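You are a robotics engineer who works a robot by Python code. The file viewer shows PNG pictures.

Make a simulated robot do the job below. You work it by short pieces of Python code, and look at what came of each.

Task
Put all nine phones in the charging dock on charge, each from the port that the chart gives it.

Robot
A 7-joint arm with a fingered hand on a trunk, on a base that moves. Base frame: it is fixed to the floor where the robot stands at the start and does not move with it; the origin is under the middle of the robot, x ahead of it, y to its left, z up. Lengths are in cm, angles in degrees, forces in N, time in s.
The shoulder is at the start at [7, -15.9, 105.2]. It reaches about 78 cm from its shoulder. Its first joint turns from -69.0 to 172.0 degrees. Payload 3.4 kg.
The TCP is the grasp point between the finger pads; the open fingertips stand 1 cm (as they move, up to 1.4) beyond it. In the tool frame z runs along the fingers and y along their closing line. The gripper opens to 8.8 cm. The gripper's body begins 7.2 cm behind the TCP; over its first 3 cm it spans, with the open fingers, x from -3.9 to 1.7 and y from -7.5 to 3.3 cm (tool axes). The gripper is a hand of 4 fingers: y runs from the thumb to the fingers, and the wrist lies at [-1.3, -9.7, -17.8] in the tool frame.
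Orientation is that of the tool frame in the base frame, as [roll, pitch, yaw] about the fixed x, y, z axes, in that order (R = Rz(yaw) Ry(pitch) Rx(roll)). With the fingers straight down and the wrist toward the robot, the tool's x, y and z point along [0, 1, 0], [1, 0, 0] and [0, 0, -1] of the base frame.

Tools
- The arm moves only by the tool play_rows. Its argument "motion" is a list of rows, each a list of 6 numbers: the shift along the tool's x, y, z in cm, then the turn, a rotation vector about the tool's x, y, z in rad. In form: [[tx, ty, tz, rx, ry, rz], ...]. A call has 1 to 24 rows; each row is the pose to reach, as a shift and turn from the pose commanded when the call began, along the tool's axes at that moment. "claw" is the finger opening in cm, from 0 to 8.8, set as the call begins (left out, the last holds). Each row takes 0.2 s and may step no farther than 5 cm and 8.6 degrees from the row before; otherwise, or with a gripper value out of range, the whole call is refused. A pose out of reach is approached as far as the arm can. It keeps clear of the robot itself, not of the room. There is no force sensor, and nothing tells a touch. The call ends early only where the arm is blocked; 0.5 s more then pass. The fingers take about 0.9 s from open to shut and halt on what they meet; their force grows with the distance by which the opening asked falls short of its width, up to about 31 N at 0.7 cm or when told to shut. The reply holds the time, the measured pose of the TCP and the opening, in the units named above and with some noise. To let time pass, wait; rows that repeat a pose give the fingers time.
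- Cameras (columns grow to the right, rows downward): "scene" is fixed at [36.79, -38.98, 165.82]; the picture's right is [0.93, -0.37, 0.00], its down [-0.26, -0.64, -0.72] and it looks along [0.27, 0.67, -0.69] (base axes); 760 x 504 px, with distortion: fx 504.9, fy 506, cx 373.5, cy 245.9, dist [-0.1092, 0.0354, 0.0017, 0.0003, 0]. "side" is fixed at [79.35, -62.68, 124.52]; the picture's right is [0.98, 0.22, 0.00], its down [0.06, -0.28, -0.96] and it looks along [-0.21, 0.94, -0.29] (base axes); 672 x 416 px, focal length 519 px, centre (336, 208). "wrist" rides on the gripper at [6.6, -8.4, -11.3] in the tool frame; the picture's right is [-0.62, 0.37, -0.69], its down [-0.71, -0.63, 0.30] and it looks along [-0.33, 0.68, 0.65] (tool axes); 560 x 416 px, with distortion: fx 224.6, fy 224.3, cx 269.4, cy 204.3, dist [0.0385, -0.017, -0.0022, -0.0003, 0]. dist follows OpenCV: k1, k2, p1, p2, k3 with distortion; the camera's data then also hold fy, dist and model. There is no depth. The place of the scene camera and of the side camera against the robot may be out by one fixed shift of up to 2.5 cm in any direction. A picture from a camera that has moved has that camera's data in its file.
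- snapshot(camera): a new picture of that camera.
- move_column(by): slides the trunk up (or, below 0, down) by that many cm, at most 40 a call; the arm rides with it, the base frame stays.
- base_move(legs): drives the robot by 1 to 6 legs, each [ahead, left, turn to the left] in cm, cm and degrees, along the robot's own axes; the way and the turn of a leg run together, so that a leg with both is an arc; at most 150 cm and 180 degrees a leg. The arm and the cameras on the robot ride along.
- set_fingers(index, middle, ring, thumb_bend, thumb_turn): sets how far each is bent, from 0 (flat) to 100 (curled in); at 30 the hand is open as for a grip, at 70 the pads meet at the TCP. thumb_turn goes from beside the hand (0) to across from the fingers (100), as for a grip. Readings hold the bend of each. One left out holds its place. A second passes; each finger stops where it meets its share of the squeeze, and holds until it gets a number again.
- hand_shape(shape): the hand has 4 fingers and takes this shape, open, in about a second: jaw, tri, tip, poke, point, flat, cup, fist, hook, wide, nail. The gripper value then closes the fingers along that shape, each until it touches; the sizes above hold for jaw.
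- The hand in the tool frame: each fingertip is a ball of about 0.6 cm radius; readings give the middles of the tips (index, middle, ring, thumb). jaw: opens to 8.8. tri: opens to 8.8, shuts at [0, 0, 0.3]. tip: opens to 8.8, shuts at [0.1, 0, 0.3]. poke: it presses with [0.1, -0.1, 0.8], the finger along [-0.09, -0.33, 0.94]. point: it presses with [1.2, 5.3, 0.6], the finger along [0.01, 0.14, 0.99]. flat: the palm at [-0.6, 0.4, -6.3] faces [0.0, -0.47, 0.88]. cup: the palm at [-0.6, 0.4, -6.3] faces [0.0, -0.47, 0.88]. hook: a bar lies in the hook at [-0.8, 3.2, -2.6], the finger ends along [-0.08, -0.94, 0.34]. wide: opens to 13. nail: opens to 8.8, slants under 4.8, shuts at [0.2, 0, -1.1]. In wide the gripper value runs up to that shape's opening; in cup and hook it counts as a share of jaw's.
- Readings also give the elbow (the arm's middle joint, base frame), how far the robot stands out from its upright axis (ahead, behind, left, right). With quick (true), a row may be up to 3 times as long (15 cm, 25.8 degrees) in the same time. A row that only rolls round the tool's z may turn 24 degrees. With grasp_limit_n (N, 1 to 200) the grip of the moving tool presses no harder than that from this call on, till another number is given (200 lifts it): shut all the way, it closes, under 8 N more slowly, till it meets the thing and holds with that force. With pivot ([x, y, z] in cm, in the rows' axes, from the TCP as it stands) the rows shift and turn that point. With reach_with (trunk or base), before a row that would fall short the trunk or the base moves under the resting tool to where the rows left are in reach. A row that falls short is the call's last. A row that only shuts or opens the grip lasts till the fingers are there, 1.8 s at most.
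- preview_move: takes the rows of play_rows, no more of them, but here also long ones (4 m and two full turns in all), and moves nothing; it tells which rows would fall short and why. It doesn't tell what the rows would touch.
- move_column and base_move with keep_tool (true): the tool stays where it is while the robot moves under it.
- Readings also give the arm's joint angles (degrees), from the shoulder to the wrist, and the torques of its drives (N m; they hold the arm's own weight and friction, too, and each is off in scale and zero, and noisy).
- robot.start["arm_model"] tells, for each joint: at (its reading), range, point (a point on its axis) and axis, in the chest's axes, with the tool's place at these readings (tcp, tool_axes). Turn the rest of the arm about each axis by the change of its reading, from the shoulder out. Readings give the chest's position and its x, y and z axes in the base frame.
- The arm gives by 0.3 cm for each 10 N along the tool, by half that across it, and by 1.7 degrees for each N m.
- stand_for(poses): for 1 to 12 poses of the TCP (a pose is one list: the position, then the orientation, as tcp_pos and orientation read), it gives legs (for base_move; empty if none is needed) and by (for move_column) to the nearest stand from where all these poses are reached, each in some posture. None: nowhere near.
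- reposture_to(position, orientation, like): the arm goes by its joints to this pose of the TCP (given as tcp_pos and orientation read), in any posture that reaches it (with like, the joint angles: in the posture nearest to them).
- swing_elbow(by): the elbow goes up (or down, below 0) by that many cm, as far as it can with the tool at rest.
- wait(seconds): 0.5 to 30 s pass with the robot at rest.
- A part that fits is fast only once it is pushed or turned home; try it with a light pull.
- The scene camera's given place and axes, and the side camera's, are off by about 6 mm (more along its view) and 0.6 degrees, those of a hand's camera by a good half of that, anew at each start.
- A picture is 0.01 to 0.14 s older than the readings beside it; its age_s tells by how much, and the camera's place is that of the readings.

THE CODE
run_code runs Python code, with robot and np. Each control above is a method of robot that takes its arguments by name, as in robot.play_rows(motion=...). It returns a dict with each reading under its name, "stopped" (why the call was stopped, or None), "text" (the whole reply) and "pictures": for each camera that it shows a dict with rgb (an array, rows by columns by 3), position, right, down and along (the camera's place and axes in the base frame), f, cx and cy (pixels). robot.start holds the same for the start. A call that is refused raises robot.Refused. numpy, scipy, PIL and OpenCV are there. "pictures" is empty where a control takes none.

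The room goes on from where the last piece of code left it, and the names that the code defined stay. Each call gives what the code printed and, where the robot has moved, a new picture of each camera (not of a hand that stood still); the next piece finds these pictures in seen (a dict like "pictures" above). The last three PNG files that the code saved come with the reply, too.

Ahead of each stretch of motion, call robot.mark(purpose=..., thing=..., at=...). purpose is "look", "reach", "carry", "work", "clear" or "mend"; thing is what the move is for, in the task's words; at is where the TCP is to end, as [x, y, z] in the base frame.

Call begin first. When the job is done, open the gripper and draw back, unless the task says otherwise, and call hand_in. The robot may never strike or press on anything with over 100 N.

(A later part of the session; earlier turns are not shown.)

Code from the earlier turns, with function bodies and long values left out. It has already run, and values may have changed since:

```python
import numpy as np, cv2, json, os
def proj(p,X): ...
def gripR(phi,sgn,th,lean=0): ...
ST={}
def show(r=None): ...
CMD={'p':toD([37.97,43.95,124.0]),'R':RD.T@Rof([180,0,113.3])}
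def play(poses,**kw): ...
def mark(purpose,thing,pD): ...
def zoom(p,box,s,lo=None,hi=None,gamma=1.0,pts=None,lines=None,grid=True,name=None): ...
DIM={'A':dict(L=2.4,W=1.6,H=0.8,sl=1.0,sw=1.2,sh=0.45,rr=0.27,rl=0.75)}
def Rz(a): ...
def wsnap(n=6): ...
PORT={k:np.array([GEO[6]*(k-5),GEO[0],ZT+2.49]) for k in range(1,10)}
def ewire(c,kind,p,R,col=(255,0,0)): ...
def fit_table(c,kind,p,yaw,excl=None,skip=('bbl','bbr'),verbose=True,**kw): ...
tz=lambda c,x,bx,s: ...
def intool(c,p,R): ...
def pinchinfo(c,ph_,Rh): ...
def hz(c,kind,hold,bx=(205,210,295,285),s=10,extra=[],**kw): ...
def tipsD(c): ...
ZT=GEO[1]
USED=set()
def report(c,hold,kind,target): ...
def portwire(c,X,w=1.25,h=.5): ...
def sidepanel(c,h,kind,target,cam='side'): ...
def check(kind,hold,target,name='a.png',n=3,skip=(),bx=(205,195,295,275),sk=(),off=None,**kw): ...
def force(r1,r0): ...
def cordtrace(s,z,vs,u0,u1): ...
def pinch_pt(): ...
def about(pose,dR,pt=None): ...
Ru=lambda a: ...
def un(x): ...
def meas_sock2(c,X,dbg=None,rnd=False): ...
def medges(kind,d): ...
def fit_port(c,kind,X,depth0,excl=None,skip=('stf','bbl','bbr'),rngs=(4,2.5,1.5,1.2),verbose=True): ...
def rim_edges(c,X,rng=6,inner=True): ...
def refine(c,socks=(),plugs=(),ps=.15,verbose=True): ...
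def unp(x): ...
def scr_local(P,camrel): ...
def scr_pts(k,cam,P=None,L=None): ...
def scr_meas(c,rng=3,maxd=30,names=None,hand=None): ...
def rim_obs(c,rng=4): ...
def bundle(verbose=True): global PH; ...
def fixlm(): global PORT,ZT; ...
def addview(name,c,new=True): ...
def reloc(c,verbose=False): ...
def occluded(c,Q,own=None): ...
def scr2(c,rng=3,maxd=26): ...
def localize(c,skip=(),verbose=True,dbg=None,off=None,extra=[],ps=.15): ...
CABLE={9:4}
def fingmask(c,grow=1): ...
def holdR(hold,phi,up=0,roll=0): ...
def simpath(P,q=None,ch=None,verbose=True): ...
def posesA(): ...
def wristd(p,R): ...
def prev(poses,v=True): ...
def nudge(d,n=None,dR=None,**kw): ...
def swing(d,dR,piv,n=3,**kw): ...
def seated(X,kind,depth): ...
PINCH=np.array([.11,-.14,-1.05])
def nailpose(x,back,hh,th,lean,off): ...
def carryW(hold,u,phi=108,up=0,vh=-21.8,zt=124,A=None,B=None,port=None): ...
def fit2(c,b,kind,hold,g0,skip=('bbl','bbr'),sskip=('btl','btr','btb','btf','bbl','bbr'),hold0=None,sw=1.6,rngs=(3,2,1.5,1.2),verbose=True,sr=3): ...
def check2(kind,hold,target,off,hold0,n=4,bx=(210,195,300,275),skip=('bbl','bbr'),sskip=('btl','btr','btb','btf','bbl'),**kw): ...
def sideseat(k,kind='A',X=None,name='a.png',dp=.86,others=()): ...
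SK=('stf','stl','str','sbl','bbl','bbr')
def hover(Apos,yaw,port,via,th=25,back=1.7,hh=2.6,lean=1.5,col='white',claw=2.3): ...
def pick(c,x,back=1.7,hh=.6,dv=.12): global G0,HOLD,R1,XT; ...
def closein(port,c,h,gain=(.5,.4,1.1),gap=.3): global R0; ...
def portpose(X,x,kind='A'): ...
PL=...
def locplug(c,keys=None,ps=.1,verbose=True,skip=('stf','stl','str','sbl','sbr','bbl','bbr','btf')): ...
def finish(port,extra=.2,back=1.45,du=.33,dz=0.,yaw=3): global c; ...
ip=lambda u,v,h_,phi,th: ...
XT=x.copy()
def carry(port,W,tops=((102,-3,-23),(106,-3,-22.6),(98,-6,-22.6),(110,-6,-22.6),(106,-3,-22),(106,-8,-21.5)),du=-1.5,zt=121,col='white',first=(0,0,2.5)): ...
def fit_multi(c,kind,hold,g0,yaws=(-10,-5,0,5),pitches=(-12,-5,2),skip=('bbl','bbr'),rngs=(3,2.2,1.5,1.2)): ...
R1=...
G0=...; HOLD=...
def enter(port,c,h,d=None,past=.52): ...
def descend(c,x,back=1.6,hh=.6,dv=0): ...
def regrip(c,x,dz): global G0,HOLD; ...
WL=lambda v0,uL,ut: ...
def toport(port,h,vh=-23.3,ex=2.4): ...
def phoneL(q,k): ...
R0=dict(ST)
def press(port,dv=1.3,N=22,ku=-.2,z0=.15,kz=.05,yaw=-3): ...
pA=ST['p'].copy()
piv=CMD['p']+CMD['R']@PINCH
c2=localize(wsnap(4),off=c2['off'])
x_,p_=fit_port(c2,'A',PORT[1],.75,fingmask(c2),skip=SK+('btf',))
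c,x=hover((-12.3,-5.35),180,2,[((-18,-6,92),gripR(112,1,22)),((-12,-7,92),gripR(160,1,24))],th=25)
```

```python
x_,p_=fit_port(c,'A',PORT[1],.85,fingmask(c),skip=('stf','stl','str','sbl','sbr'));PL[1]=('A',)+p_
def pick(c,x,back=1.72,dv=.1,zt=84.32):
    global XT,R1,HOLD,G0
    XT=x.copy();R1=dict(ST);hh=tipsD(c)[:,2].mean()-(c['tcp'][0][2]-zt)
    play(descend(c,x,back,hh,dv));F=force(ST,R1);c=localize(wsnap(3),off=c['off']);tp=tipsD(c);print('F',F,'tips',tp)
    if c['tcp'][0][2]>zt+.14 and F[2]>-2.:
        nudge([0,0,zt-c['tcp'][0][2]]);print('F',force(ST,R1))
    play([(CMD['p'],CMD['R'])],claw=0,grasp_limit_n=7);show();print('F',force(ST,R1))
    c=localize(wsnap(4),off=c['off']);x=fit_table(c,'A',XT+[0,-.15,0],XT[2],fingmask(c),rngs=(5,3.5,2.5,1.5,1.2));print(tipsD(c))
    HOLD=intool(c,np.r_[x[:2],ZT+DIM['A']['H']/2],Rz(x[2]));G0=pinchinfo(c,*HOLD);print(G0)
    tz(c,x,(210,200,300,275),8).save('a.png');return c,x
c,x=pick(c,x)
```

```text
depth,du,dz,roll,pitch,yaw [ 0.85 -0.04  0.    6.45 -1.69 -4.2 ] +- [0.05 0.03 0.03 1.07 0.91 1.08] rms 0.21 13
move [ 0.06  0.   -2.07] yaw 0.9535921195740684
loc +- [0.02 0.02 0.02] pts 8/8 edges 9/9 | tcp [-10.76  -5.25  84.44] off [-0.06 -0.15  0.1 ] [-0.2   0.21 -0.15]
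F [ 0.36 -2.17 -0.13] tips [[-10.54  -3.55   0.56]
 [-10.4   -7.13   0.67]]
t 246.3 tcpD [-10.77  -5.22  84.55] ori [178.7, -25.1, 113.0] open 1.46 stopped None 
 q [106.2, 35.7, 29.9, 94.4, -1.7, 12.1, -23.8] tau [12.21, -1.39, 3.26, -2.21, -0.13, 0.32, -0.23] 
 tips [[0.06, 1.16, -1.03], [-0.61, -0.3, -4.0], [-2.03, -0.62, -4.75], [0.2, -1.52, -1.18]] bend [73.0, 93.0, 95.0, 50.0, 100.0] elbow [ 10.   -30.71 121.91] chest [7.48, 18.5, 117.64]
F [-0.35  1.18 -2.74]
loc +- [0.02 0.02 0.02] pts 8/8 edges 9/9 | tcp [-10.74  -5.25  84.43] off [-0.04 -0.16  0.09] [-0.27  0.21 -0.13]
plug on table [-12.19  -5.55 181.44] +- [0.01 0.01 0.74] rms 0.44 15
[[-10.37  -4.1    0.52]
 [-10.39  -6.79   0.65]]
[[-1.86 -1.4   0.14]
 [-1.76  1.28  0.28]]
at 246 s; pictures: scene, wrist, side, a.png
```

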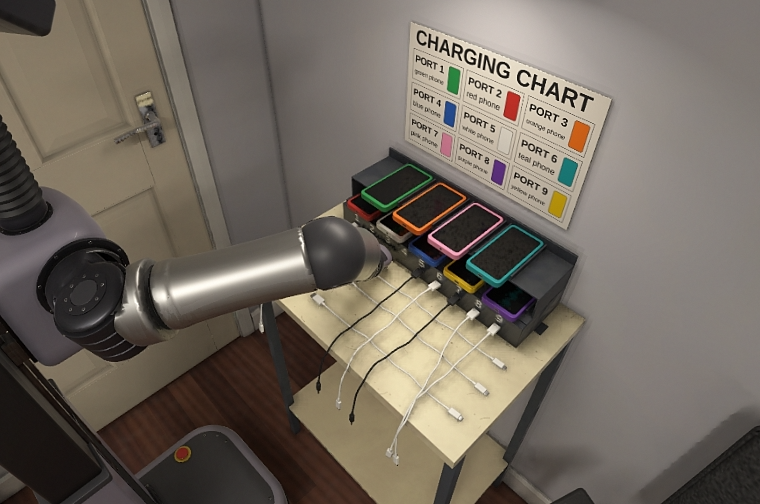

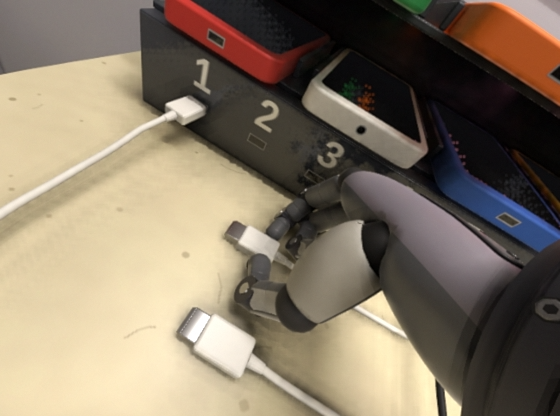

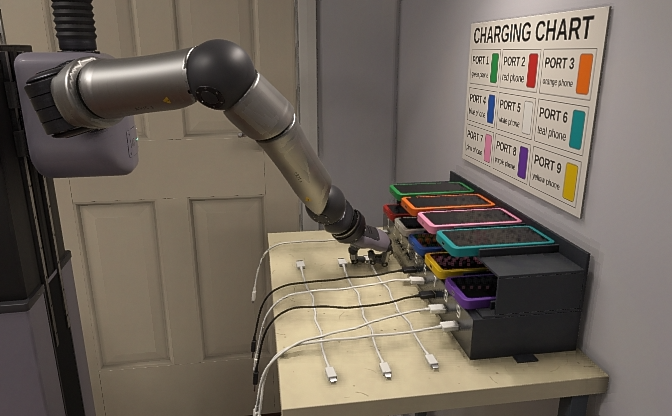

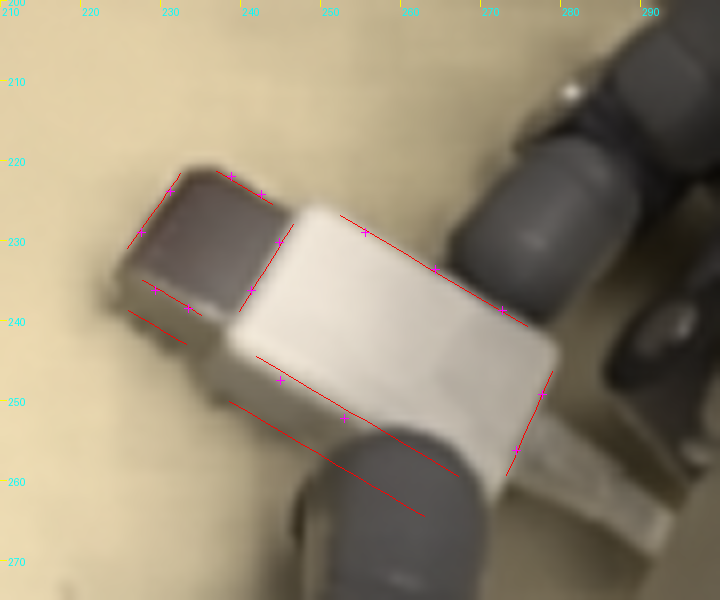

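```python
def WL(v0,uL,ut,z1=93): return [((-18,v0+.5,z1-1.5),holdR(HOLD,180,2)),((uL+7,v0,z1+2),holdR(HOLD,180,4)),((uL,v0-1,101),holdR(HOLD,180,8)),((uL+3,v0-2,112),holdR(HOLD,162,10)),(((uL+3+ut)/2,v0-4,119.5),holdR(HOLD,130,8))]
play([(CMD['p'],CMD['R'])],claw=0,grasp_limit_n=14)
c_,h_=carry(2,WL(-8,-36,-16),tops=((98,-1,-23.5),(104,-1,-23),(110,-3,-23)),du=-1,first=(-.7,-.4,2.3))
if c_: c=c_;h=fit_multi(c,'A',HOLD,G0);hz(c,'A',h,(210,200,300,275),7).save('a.png')
```

```text
every row is in reach
98 -1 -23.5 26
t 255.5 tcpD [-15.95 -23.55 121.1 ] ori [178.5, -24.2, 29.7] open 1.11 stopped None 
 q [160.6, 18.6, 62.2, 116.4, 117.6, 100.2, -16.1] tau [7.2, 0.61, 1.92, -4.82, -0.34, 0.39, -0.17] 
 tips [[0.34, 0.98, -1.14], [-0.65, -0.25, -4.92], [-2.11, -0.42, -5.54], [0.26, -1.45, -1.03]] bend [74.0, 100.0, 100.0, 50.0, 100.0] elbow [  1.71 -43.82 142.95] chest [7.34, 18.55, 117.52]
in hand d [  0.06  -0.1   -0.01 -33.38  -4.91  -7.59] +- [ 0.02  0.04  0.05 36.47  3.58  1.18] rms 0.55 15 tip [ 2.77 -0.01  0.02]
multi score 13.0 of 16 turn from hold [-1.63 -5.83 -6.1 ] tip [2.76 0.01 0.01]
at 256 s; pictures: scene, wrist, side, a.png
```

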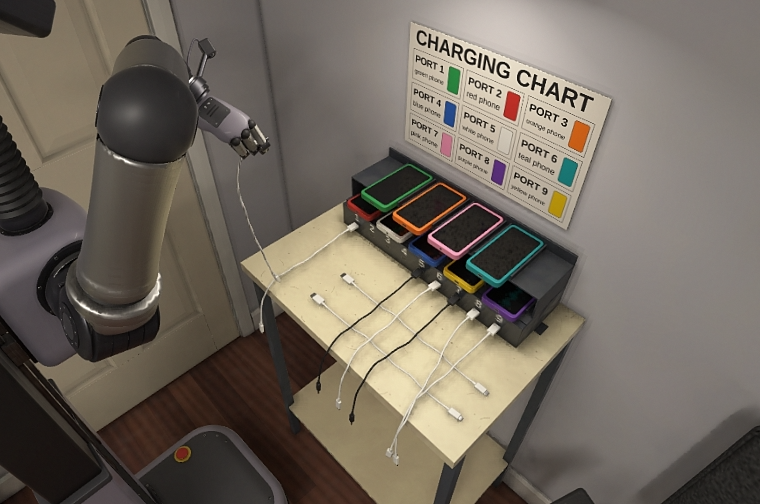

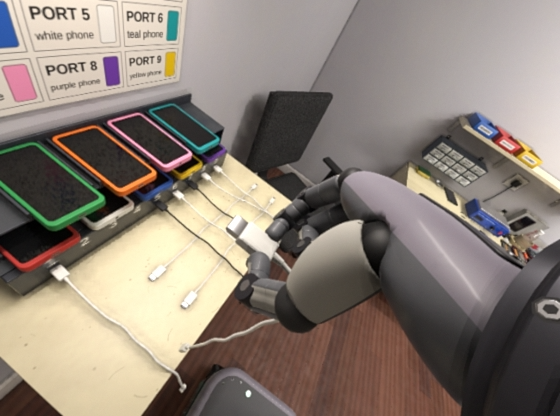

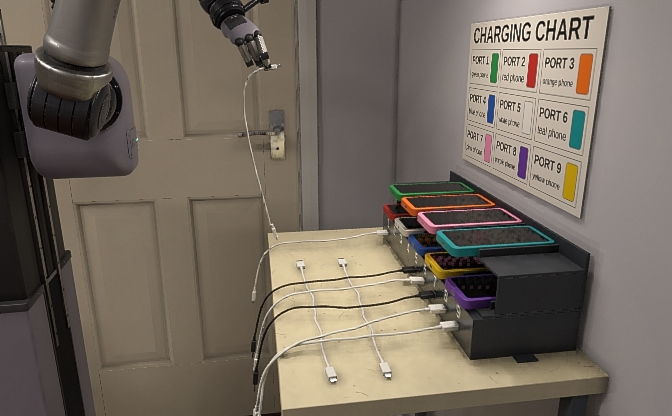

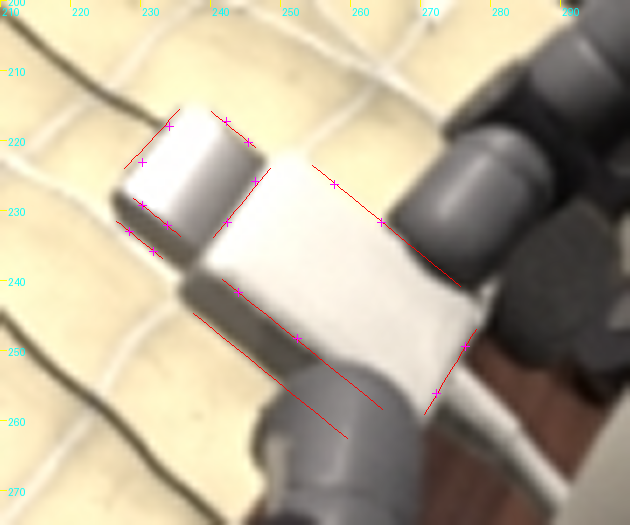

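```python
c_,h_=toport(2,h)
if c_: c,h=c_,h_
```

```text
every row is in reach
t 262.0 tcpD [-14.84  -4.26  86.85] ori [178.9, -19.2, 23.8] open 0.96 stopped None 
 q [104.9, -3.9, 32.8, 73.2, 94.4, 71.4, -11.9] tau [15.55, 1.12, 2.01, -3.17, -0.42, 0.25, -0.11] 
 tips [[0.3, 1.01, -1.0], [-0.65, -0.25, -4.92], [-2.11, -0.42, -5.54], [0.26, -1.45, -1.03]] bend [73.0, 100.0, 100.0, 50.0, 100.0] elbow [ -9.05 -27.15 122.61] chest [7.41, 18.61, 117.52]
loc +- [0.02 0.02 0.03] pts 1/1 edges 31/31 | tcp [-14.84  -4.45  86.53] off [-0.11 -0.53 -0.12] [-0.02 -0.17  0.02]
multi score 14.6 of 17 turn from hold [ -0.42 -12.45   1.12] tip [ 2.87 -0.35 -0.23]
loc +- [0.02 0.02 0.03] pts 1/1 edges 31/31 | tcp [-14.84  -4.45  86.54] off [-0.11 -0.53 -0.12] [-0.02 -0.18  0.  ]
in hand d [ 0.06  0.   -0.01 -0.06 -0.13  0.07] +- [0.01 0.02 0.03 1.18 1.3  0.91] rms 0.26 17 tip [ 2.87 -0.35 -0.23]
tip-target [-0.32 -2.52  0.24] roll,pitch(down+),yaw [-0.31 -6.72  3.64]
joint d [  0.07   0.02   0.01  -0.94 -10.67  -0.03] side res [('stl', -0.36), ('bbr', 0.2), ('bbr', -1.21), ('str', -0.33), ('sbr', 0.57), ('stf', -0.38)]
tip-target [-0.24 -2.52  0.12] roll,pitch(down+),yaw [-0.75 -4.82  2.46]
same hold: tip-target [-0.31 -2.52  0.23] roll,pitch(down+),yaw [-0.24 -6.59  3.57]
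at 263 s; pictures: scene, wrist, side, a.png
```

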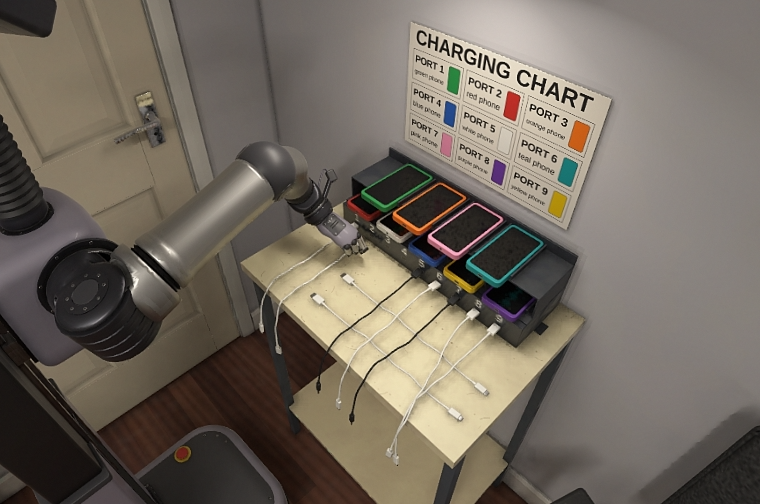

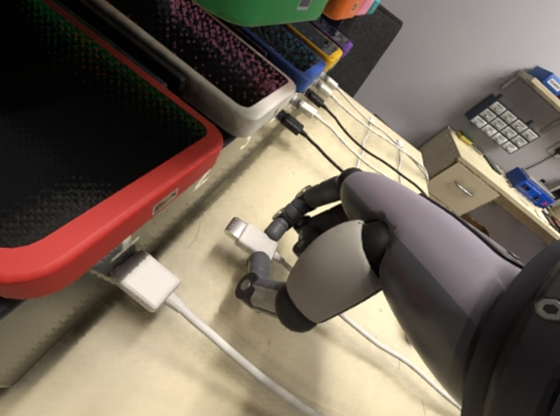

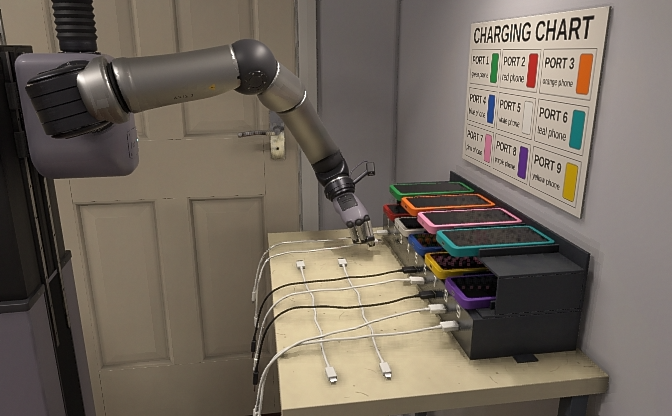

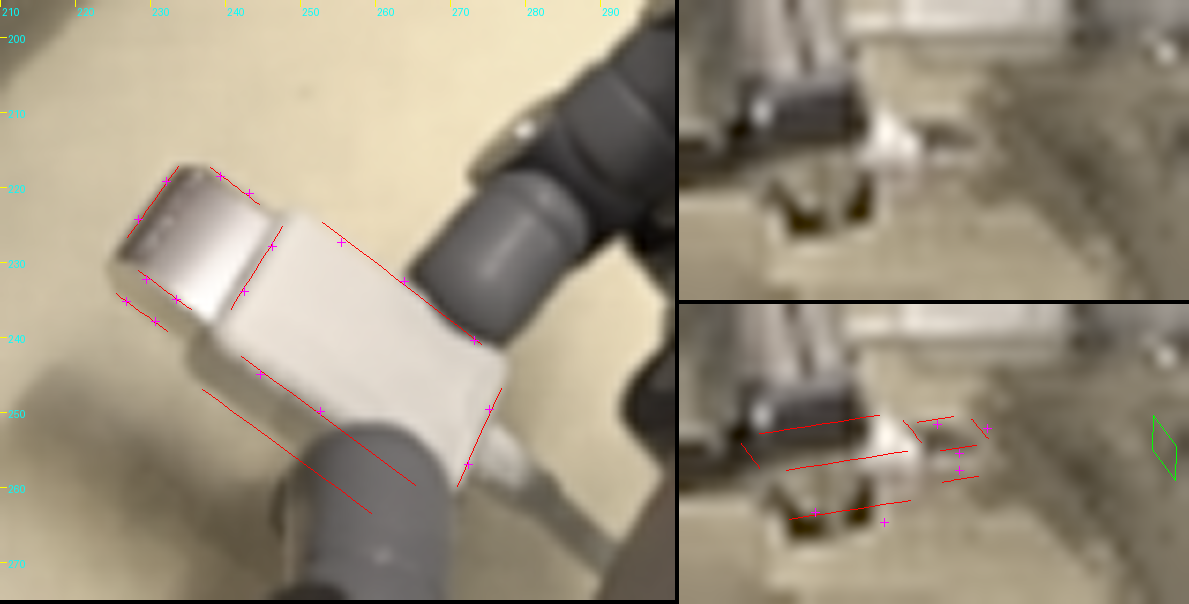

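```python
c,h=closein(2,c,h,gain=(0,.45,1.1),gap=.3)
c=locplug(c,keys=[1,5,6]);h=fit2(c,c['side'],'A',h,G0,hold0=HOLD,sskip=('btl','btr','btb','btf','bbl','bbr','stf'),skip=('bbl','bbr'));report(c,h,'A',PORT[2])
```

```text
[ 0.12  2.17 -0.02]
t 264.6 tcpD [-14.79  -1.88  86.81] ori [179.5, -17.2, 21.0] open 0.96 stopped None 
 q [100.2, -5.0, 34.1, 60.6, 97.7, 74.4, -20.2] tau [15.29, 0.44, 1.93, -3.89, -0.37, 0.27, -0.19] 
 tips [[0.3, 1.01, -1.0], [-0.65, -0.25, -4.92], [-2.11, -0.42, -5.54], [0.26, -1.45, -1.03]] bend [73.0, 100.0, 100.0, 50.0, 100.0] elbow [ -9.42 -26.48 119.98] chest [7.46, 18.66, 117.66]
loc +- [0.06 0.01 0.04] pts 0/0 edges 19/19 | tcp [-14.89  -2.09  86.59] off [-0.27 -0.33 -0.05] [0.02 0.39 0.15]
in hand d [ 0.05 -0.   -0.03  1.34 -1.16  0.54] +- [0.01 0.02 0.04 1.5  1.89 1.65] rms 0.22 9 tip [ 2.87 -0.33 -0.21]
tip-target [-0.21 -0.09  0.17] roll,pitch(down+),yaw [ 1.13 -3.86  0.4 ]
joint d [ 0.07  0.04  0.02 -0.07 -7.62 -1.62] side res [('stl', -0.08), ('bbr', -0.44), ('bbr', 0.34), ('str', -0.0), ('sbr', -0.06), ('stf', 0.16)]
tip-target [-0.07 -0.12 -0.07] roll,pitch(down+),yaw [ 0.57  0.37 -1.75]
same hold: tip-target [-0.16 -0.11  0.08] roll,pitch(down+),yaw [-0.19 -2.7  -0.13]
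with plugs 11 shift [ 0.06 -0.   -0.06] +- [0.02 0.02 0.02] off [-0.2  -0.31 -0.11]
joint d [ 0.06  0.01 -0.01  0.   -8.7  -1.43] side res [('stl', -0.09), ('str', 0.0), ('sbr', -0.03)]
tip-target [-0.03 -0.08 -0.05] roll,pitch(down+),yaw [ 0.62 -0.87 -1.64]
at 265 s; pictures: scene, wrist, side, a.png
```

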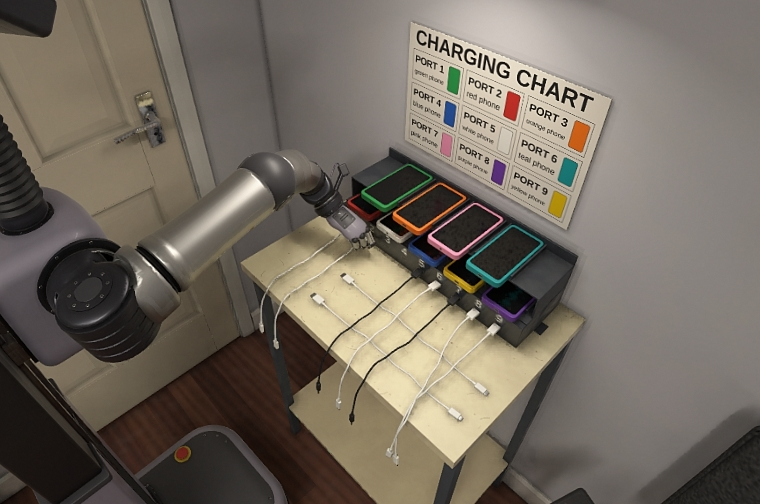

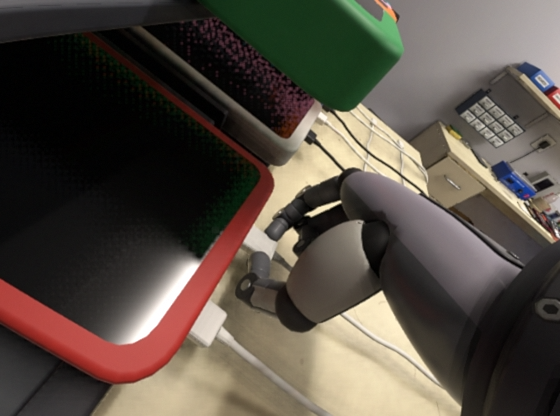

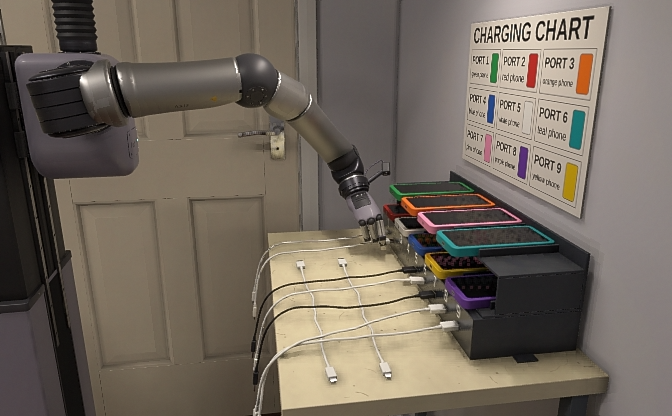

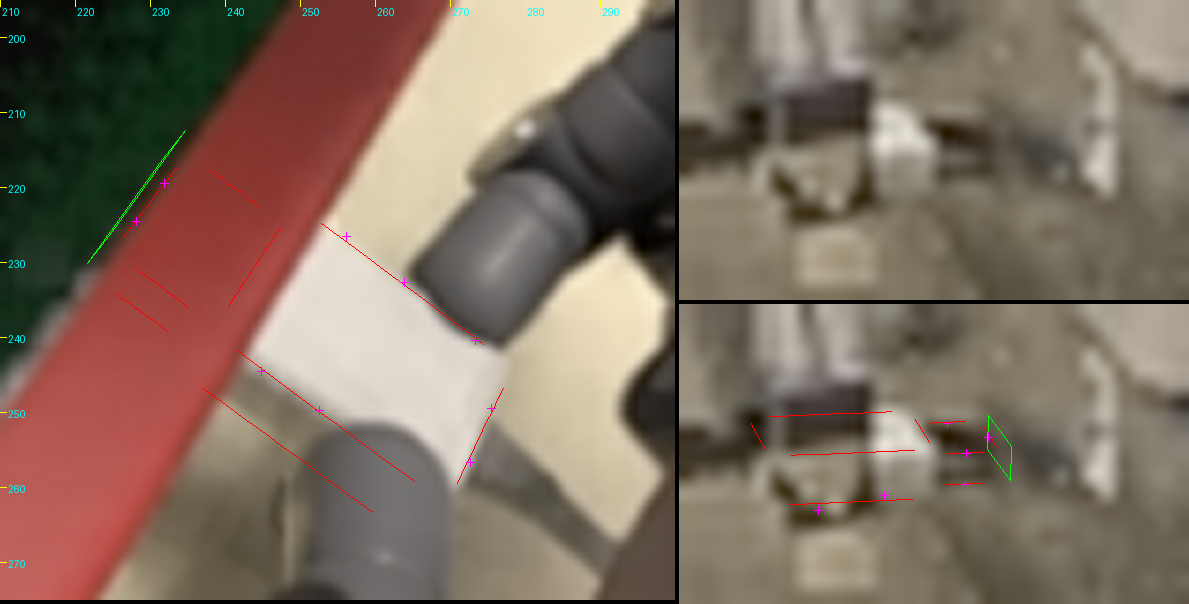

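```python
c1=enter(2,c,h,d=(.04,0,.03),past=.52)
```

```text
tip-target [-0.01 -0.08 -0.05] roll,pitch(down+),yaw [ 0.62 -0.87 -1.64]
level [-0.03  0.    0.01]
t 266.0 tcpD [-14.66  -1.32  86.85] ori [179.5, -17.3, 21.0] open 1.02 stopped None 
 q [99.4, -5.3, 34.2, 58.2, 97.9, 74.7, -21.8] tau [16.99, 0.38, 1.69, -5.1, -1.04, -0.36, -0.03] 
 tips [[0.3, 1.01, -1.0], [-0.65, -0.25, -4.92], [-2.11, -0.42, -5.54], [0.23, -1.39, -1.25]] bend [74.0, 100.0, 100.0, 50.0, 100.0] elbow [ -9.48 -26.53 119.76] chest [7.39, 18.61, 117.51]
F [-0.8   4.79  0.05] adv [0.14 0.56 0.04] gap was 0.07979019507636742
at 266 s; pictures: scene, wrist, side, a.png
```

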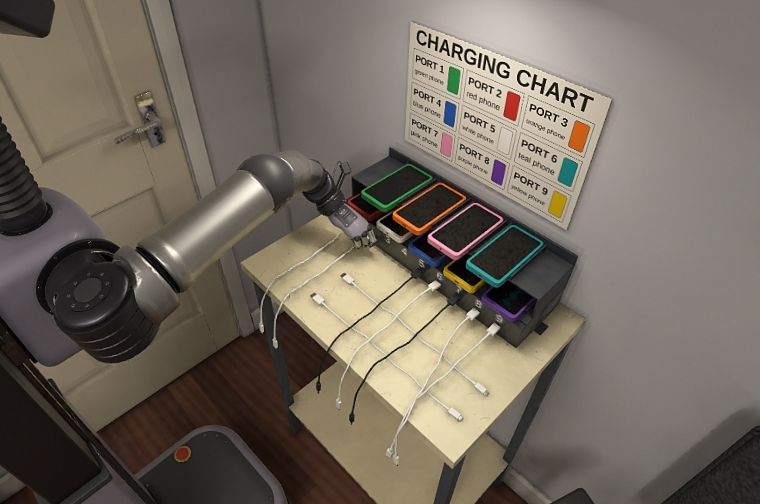

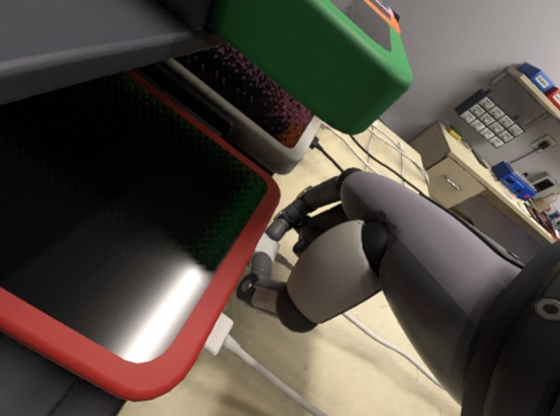

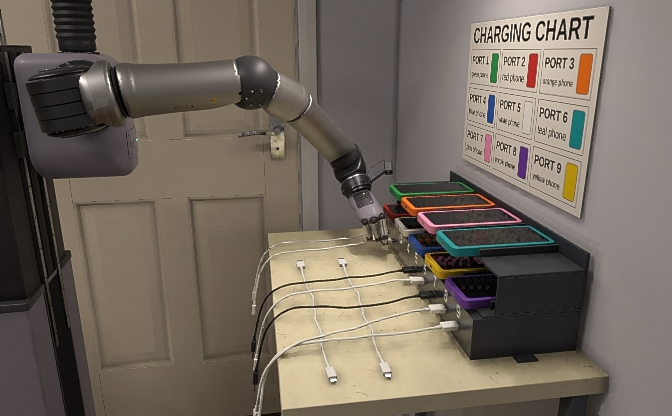

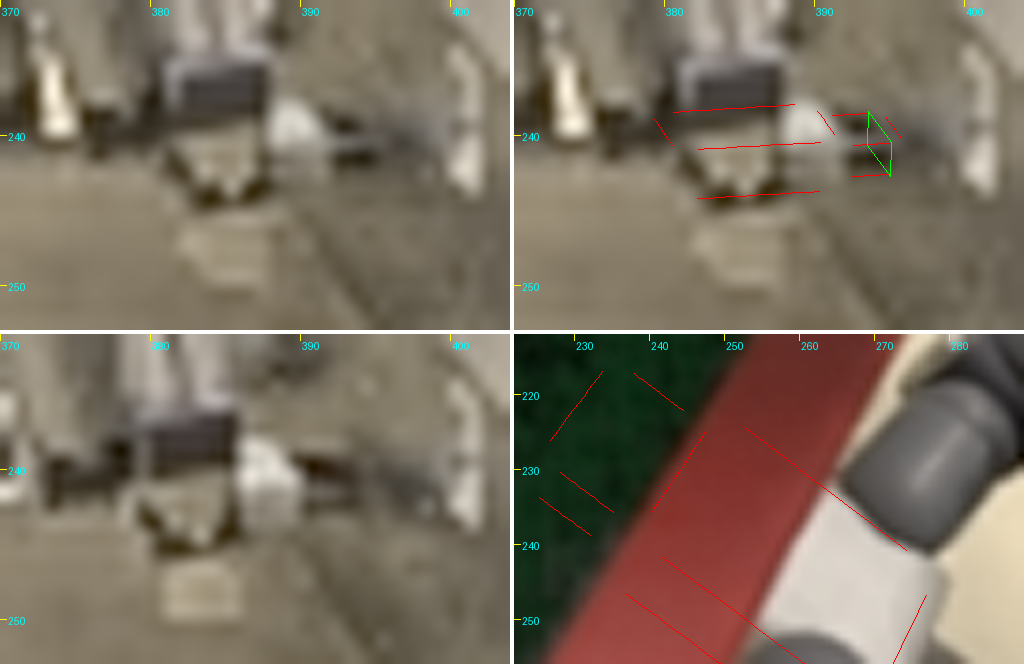

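```python
b=press(2,dv=1.55,ku=-.27,z0=.08,kz=-.03,yaw=-4.5)
```

```text
t 268.2 tcpD [-14.96  -0.29  86.92] ori [-180.0, -16.8, 16.3] open 0.92 stopped None 
 q [94.3, -8.1, 35.2, 45.5, 100.6, 78.8, -26.1] tau [21.12, -1.2, 2.24, -7.94, -2.15, -2.72, 0.06] 
 tips [[0.27, 1.08, -0.96], [-0.65, -0.25, -4.92], [-2.11, -0.42, -5.54], [0.05, -1.19, -1.15]] bend [73.0, 100.0, 100.0, 50.0, 100.0] elbow [-11.04 -27.28 117.49] chest [7.26, 18.39, 117.52]
F [-6.13 16.54  0.62] adv [-0.17  1.59  0.11]
at 268 s; pictures: scene, wrist, side, a.png
```

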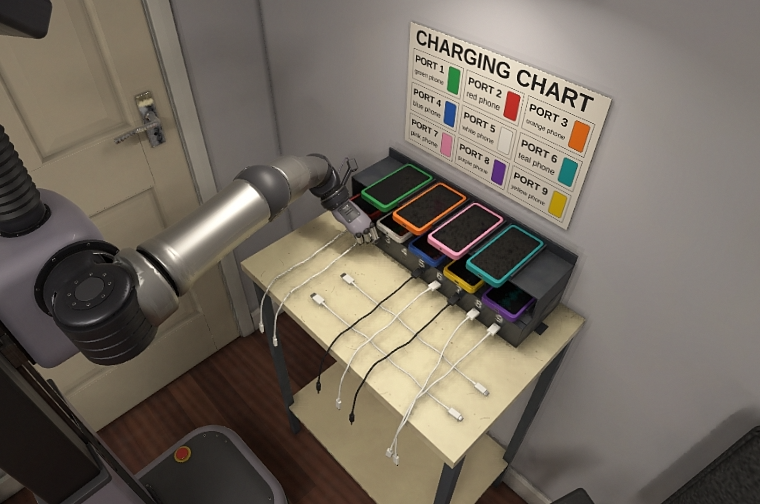

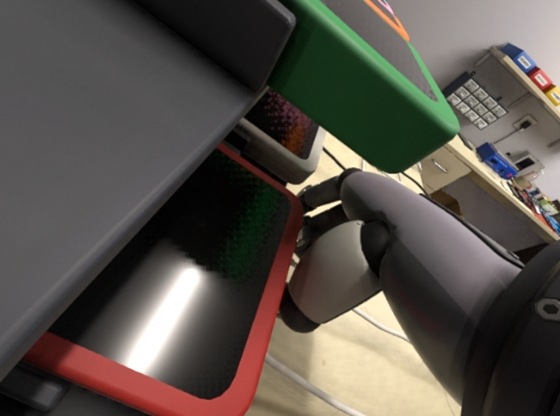

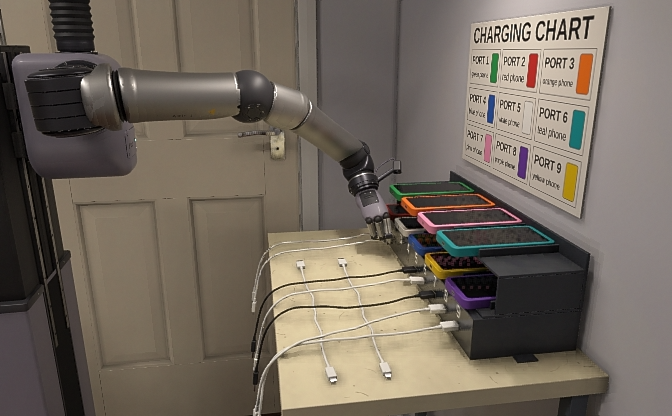

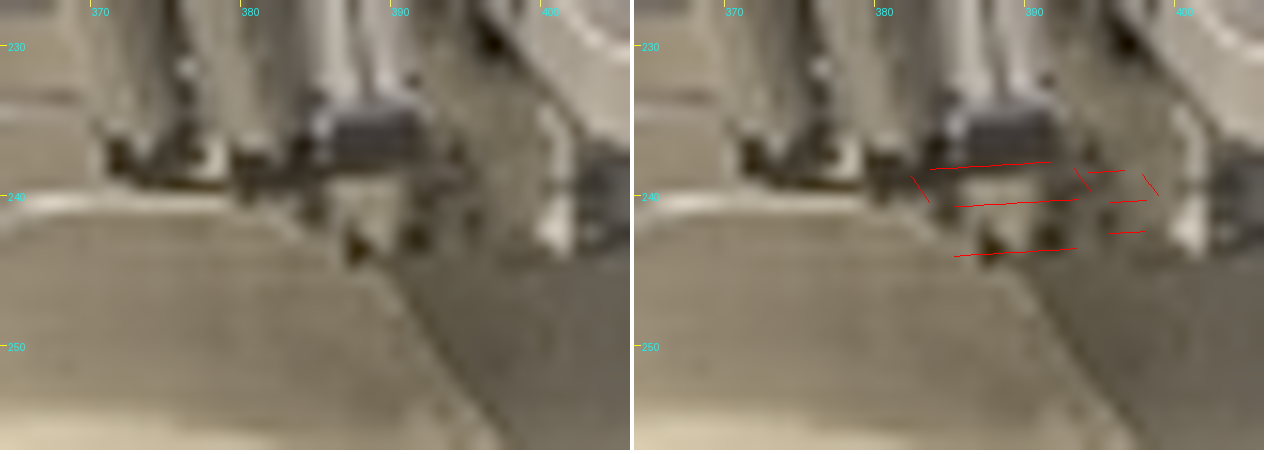

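```python
def finish(port,extra=.2,back=1.45,du=.33,dz=0.,yaw=3):
    global c
    pA=ST['p'].copy()
    if extra: nudge([-.03,extra,0]);print('F',force(ST,R0),'adv',ST['p']-pA)
    piv=CMD['p']+CMD['R']@PINCH
    swing([du,-back,dz],Rz(yaw),piv,n=4);print('pull F',force(ST,R0),'adv',ST['p']-pA,ST['fingertips'])
    p0,R0_=CMD['p'].copy(),CMD['R'].copy()
    mark('clear','USB-A plug in port %d'%port,p0+[0,-2.6,1.8])
    play([(p0+[0,.05,0],R0_)],claw=2.0,grasp_limit_n=14)
    play([(p0+[0,-.4,.5],R0_),(p0+[0,-1.6,1.3],R0_),(p0+[0,-3.3,1.9],R0_)]);show();USED.add(port)
    c=localize(wsnap(6),off=np.array([0,-.1,-.15]));L=[];pts=[]
    for k in range(port-1,port+2):
        if k not in USED: continue
        x_,p_=fit_port(c,'A',PORT[k],.8,fingmask(c),skip=SK);L+=ewire(c,'A',*p_);pts+=[m[2] for m in c['M']]
        if k==port: PL[k]=('A',)+p_
    uv=proj(c,PORT[port])[0];zoom(c,(uv[0]-85,uv[1]-50,uv[0]+85,uv[1]+110),4.5,gamma=.7,lines=L,pts=pts,name='b.png');sideseat(port)
finish(2,extra=.18,back=1.35,du=.3,dz=0,yaw=4.5);CABLE[2]=8
```

```text
F [-6.37 14.55  0.59] adv [-0.01  0.26  0.04]
pull F [ 0.34 -7.34  1.94] adv [ 0.08 -0.2  -0.09] [[0.36, 0.98, -1.03], [-0.71, -0.21, -4.94], [-2.11, -0.25, -5.43], [0.26, -1.32, -1.14]]
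t 273.2 tcpD [-14.82  -3.93  88.81] ori [180.0, -17.4, 21.1] open 2.04 stopped None 
 q [106.4, -2.5, 35.4, 71.5, 97.6, 74.7, -15.6] tau [15.63, 1.17, 2.37, -3.15, -0.24, 0.42, -0.16] 
 tips [[0.18, 1.76, -0.98], [-0.69, -0.3, -3.98], [-2.09, -0.61, -4.68], [0.15, -1.67, -1.06]] bend [71.0, 93.0, 95.0, 50.0, 100.0] elbow [ -7.97 -26.94 123.35] chest [7.56, 18.62, 117.58]
loc +- [0.03 0.02 0.02] pts 0/0 edges 28/28 | tcp [-14.91  -4.21  88.66] off [-0.14 -0.14  0.06] [ 0.12 -0.06  0.28]
depth,du,dz,roll,pitch,yaw [ 0.83 -0.05  0.   -0.41 -3.2  -3.43] +- [0.01 0.02 0.03 1.62 2.99 0.77] rms 0.31 12
depth,du,dz,roll,pitch,yaw [ 0.85 -0.03 -0.    0.09 -4.01  0.89] +- [0.01 0.03 0.03 1.03 2.92 1.7 ] rms 0.13 10
at 273 s; pictures: scene, wrist, side, b.png, a.png
```

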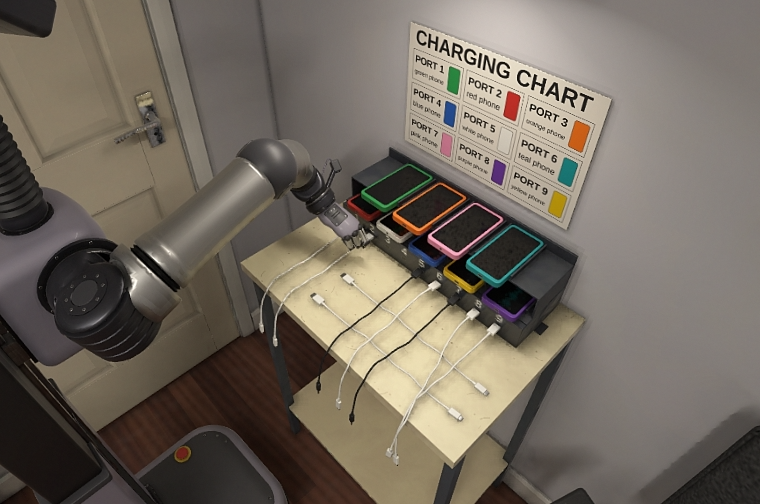

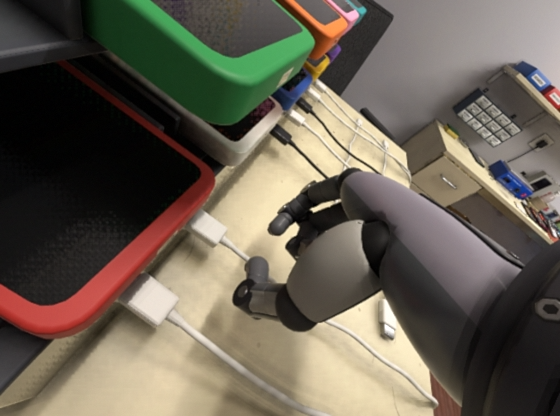

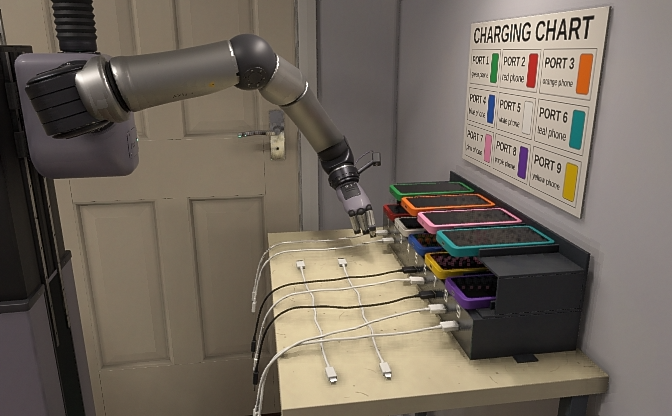

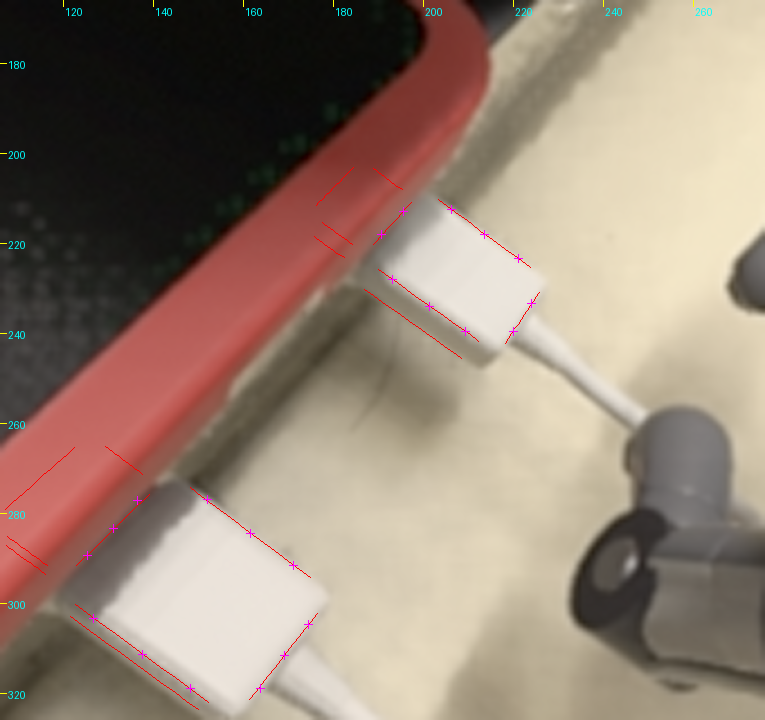

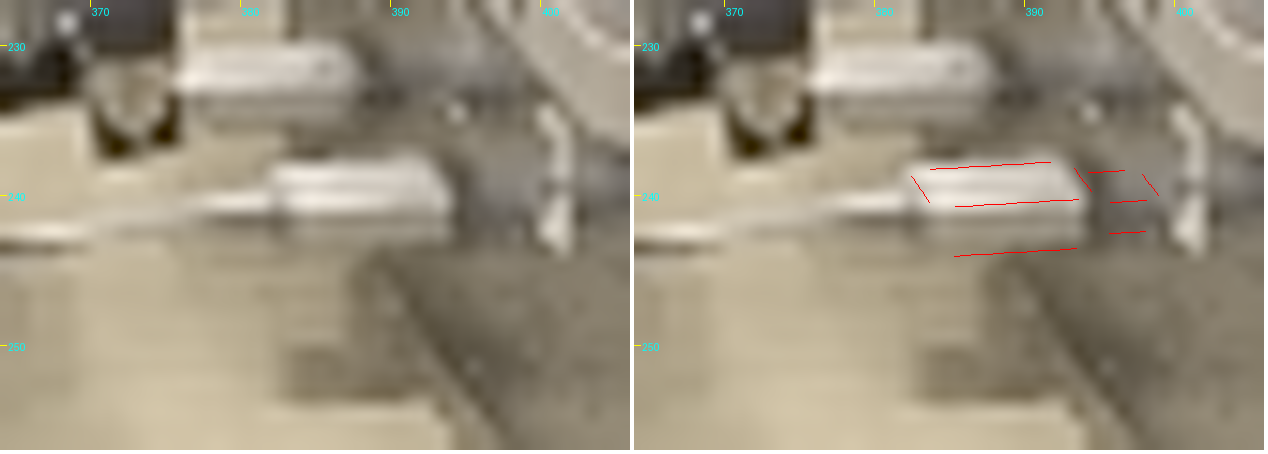

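```python
c,x=hover((-11.5,-10.8),180,4,[((-13.5,-7,92),gripR(115,1,20)),((-10,-10.5,92),gripR(160,1,25))],th=26)
```

```text
every row is in reach
t 276.7 tcpD [ -9.91 -10.46  86.66] ori [178.5, -26.4, 112.1] open 2.31 stopped None 
 q [115.4, 42.3, 23.9, 110.6, -4.3, 19.2, -22.7] tau [11.35, -1.55, 4.09, -1.5, -0.23, 0.32, -0.15] 
 tips [[0.2, 1.8, -1.02], [-0.69, -0.3, -3.98], [-2.09, -0.61, -4.68], [0.18, -1.78, -1.21]] bend [70.0, 93.0, 95.0, 50.0, 100.0] elbow [ 12.89 -33.13 124.21] chest [7.48, 18.48, 117.48]
loc +- [0.02 0.01 0.02] pts 13/14 edges 10/10 | tcp [-10.03 -10.56  86.46] off [-0.05 -0.02  0.04] [-0.02  0.44 -0.04]
plug on table [-11.29 -10.88 180.08] +- [0.01 0.01 0.58] rms 0.23 13
[[ -9.75  -8.79   2.61]
 [ -9.65 -12.37   2.68]]
at 277 s; pictures: scene, wrist, side, a.png
```

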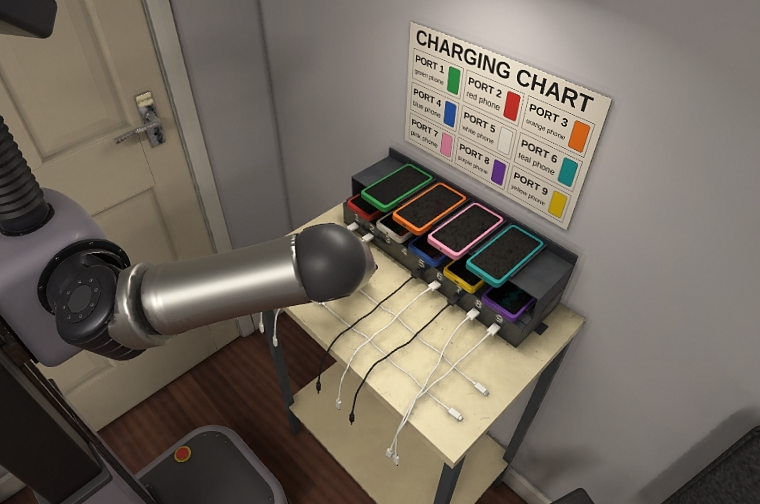

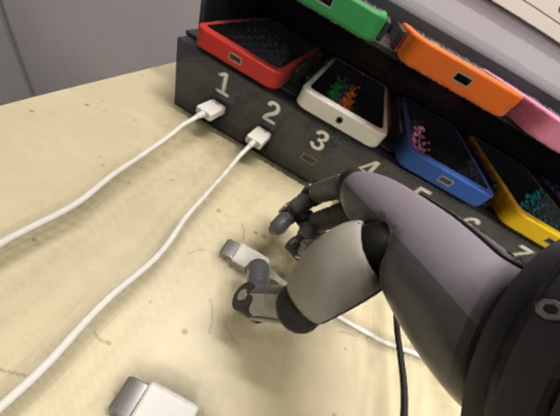

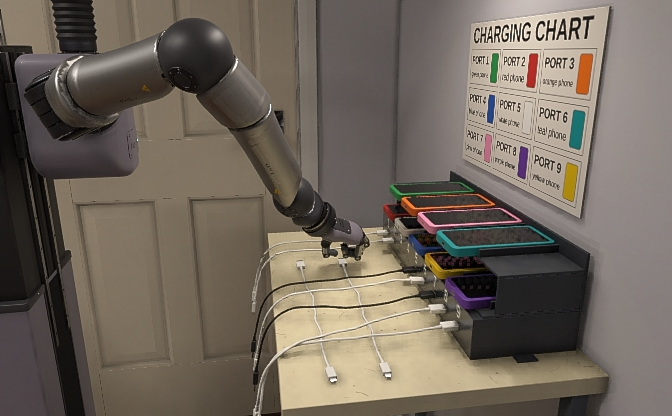

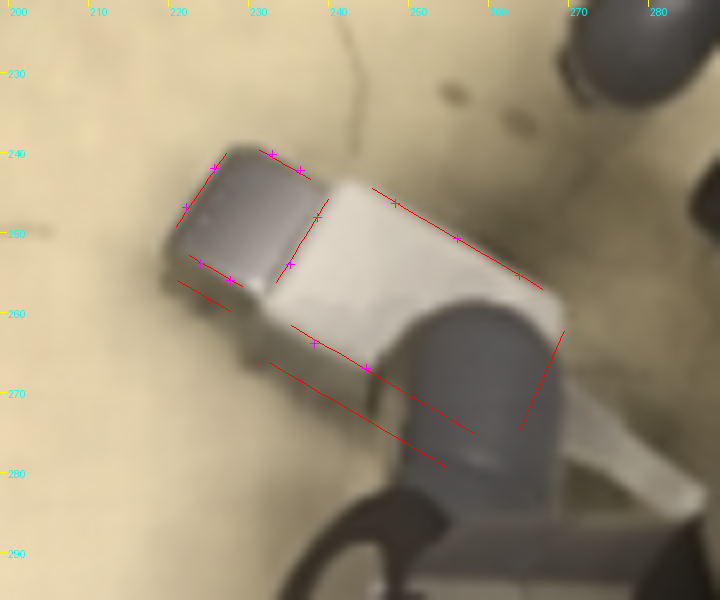

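```python
c,x=pick(c,x,back=1.7,zt=84.36)
```

```text
move [ 0.11 -0.19 -2.1 ] yaw -0.6119201939920913
loc +- [0.01 0.01 0.02] pts 15/15 edges 0/0 | tcp [ -9.85 -10.81  84.5 ] off [ 0.01 -0.07  0.18] [0.1  0.2  0.07]
F [ 0.54 -0.17 -1.54] tips [[ -9.56  -9.04   0.65]
 [ -9.5  -12.62   0.72]]
t 279.4 tcpD [ -9.8  -10.68  84.49] ori [178.3, -26.2, 111.8] open 1.11 stopped None 
 q [110.6, 42.9, 26.0, 108.9, -6.8, 21.0, -22.3] tau [11.38, -1.52, 3.37, -1.17, -0.14, 0.08, -0.19] 
 tips [[0.17, 1.11, -1.0], [-0.8, -0.26, -4.43], [-2.12, -0.53, -5.15], [0.19, -1.4, -1.22]] bend [73.0, 97.0, 98.0, 50.0, 100.0] elbow [ 13.29 -32.81 122.53] chest [7.47, 18.48, 117.48]
F [ 1.47 -2.42  1.32]
loc +- [0.01 0.01 0.02] pts 15/15 edges 0/0 | tcp [ -9.88 -10.76  84.46] off [-0.01 -0.03  0.14] [0.05 0.22 0.06]
plug on table [-11.34 -11.   180.32] +- [0.01 0.01 0.64] rms 0.28 15
[[ -9.58  -9.68   0.57]
 [ -9.52 -12.19   0.7 ]]
[[-1.77 -1.31  0.19]
 [-1.81  1.2   0.33]]
at 279 s; pictures: scene, wrist, side, a.png
```

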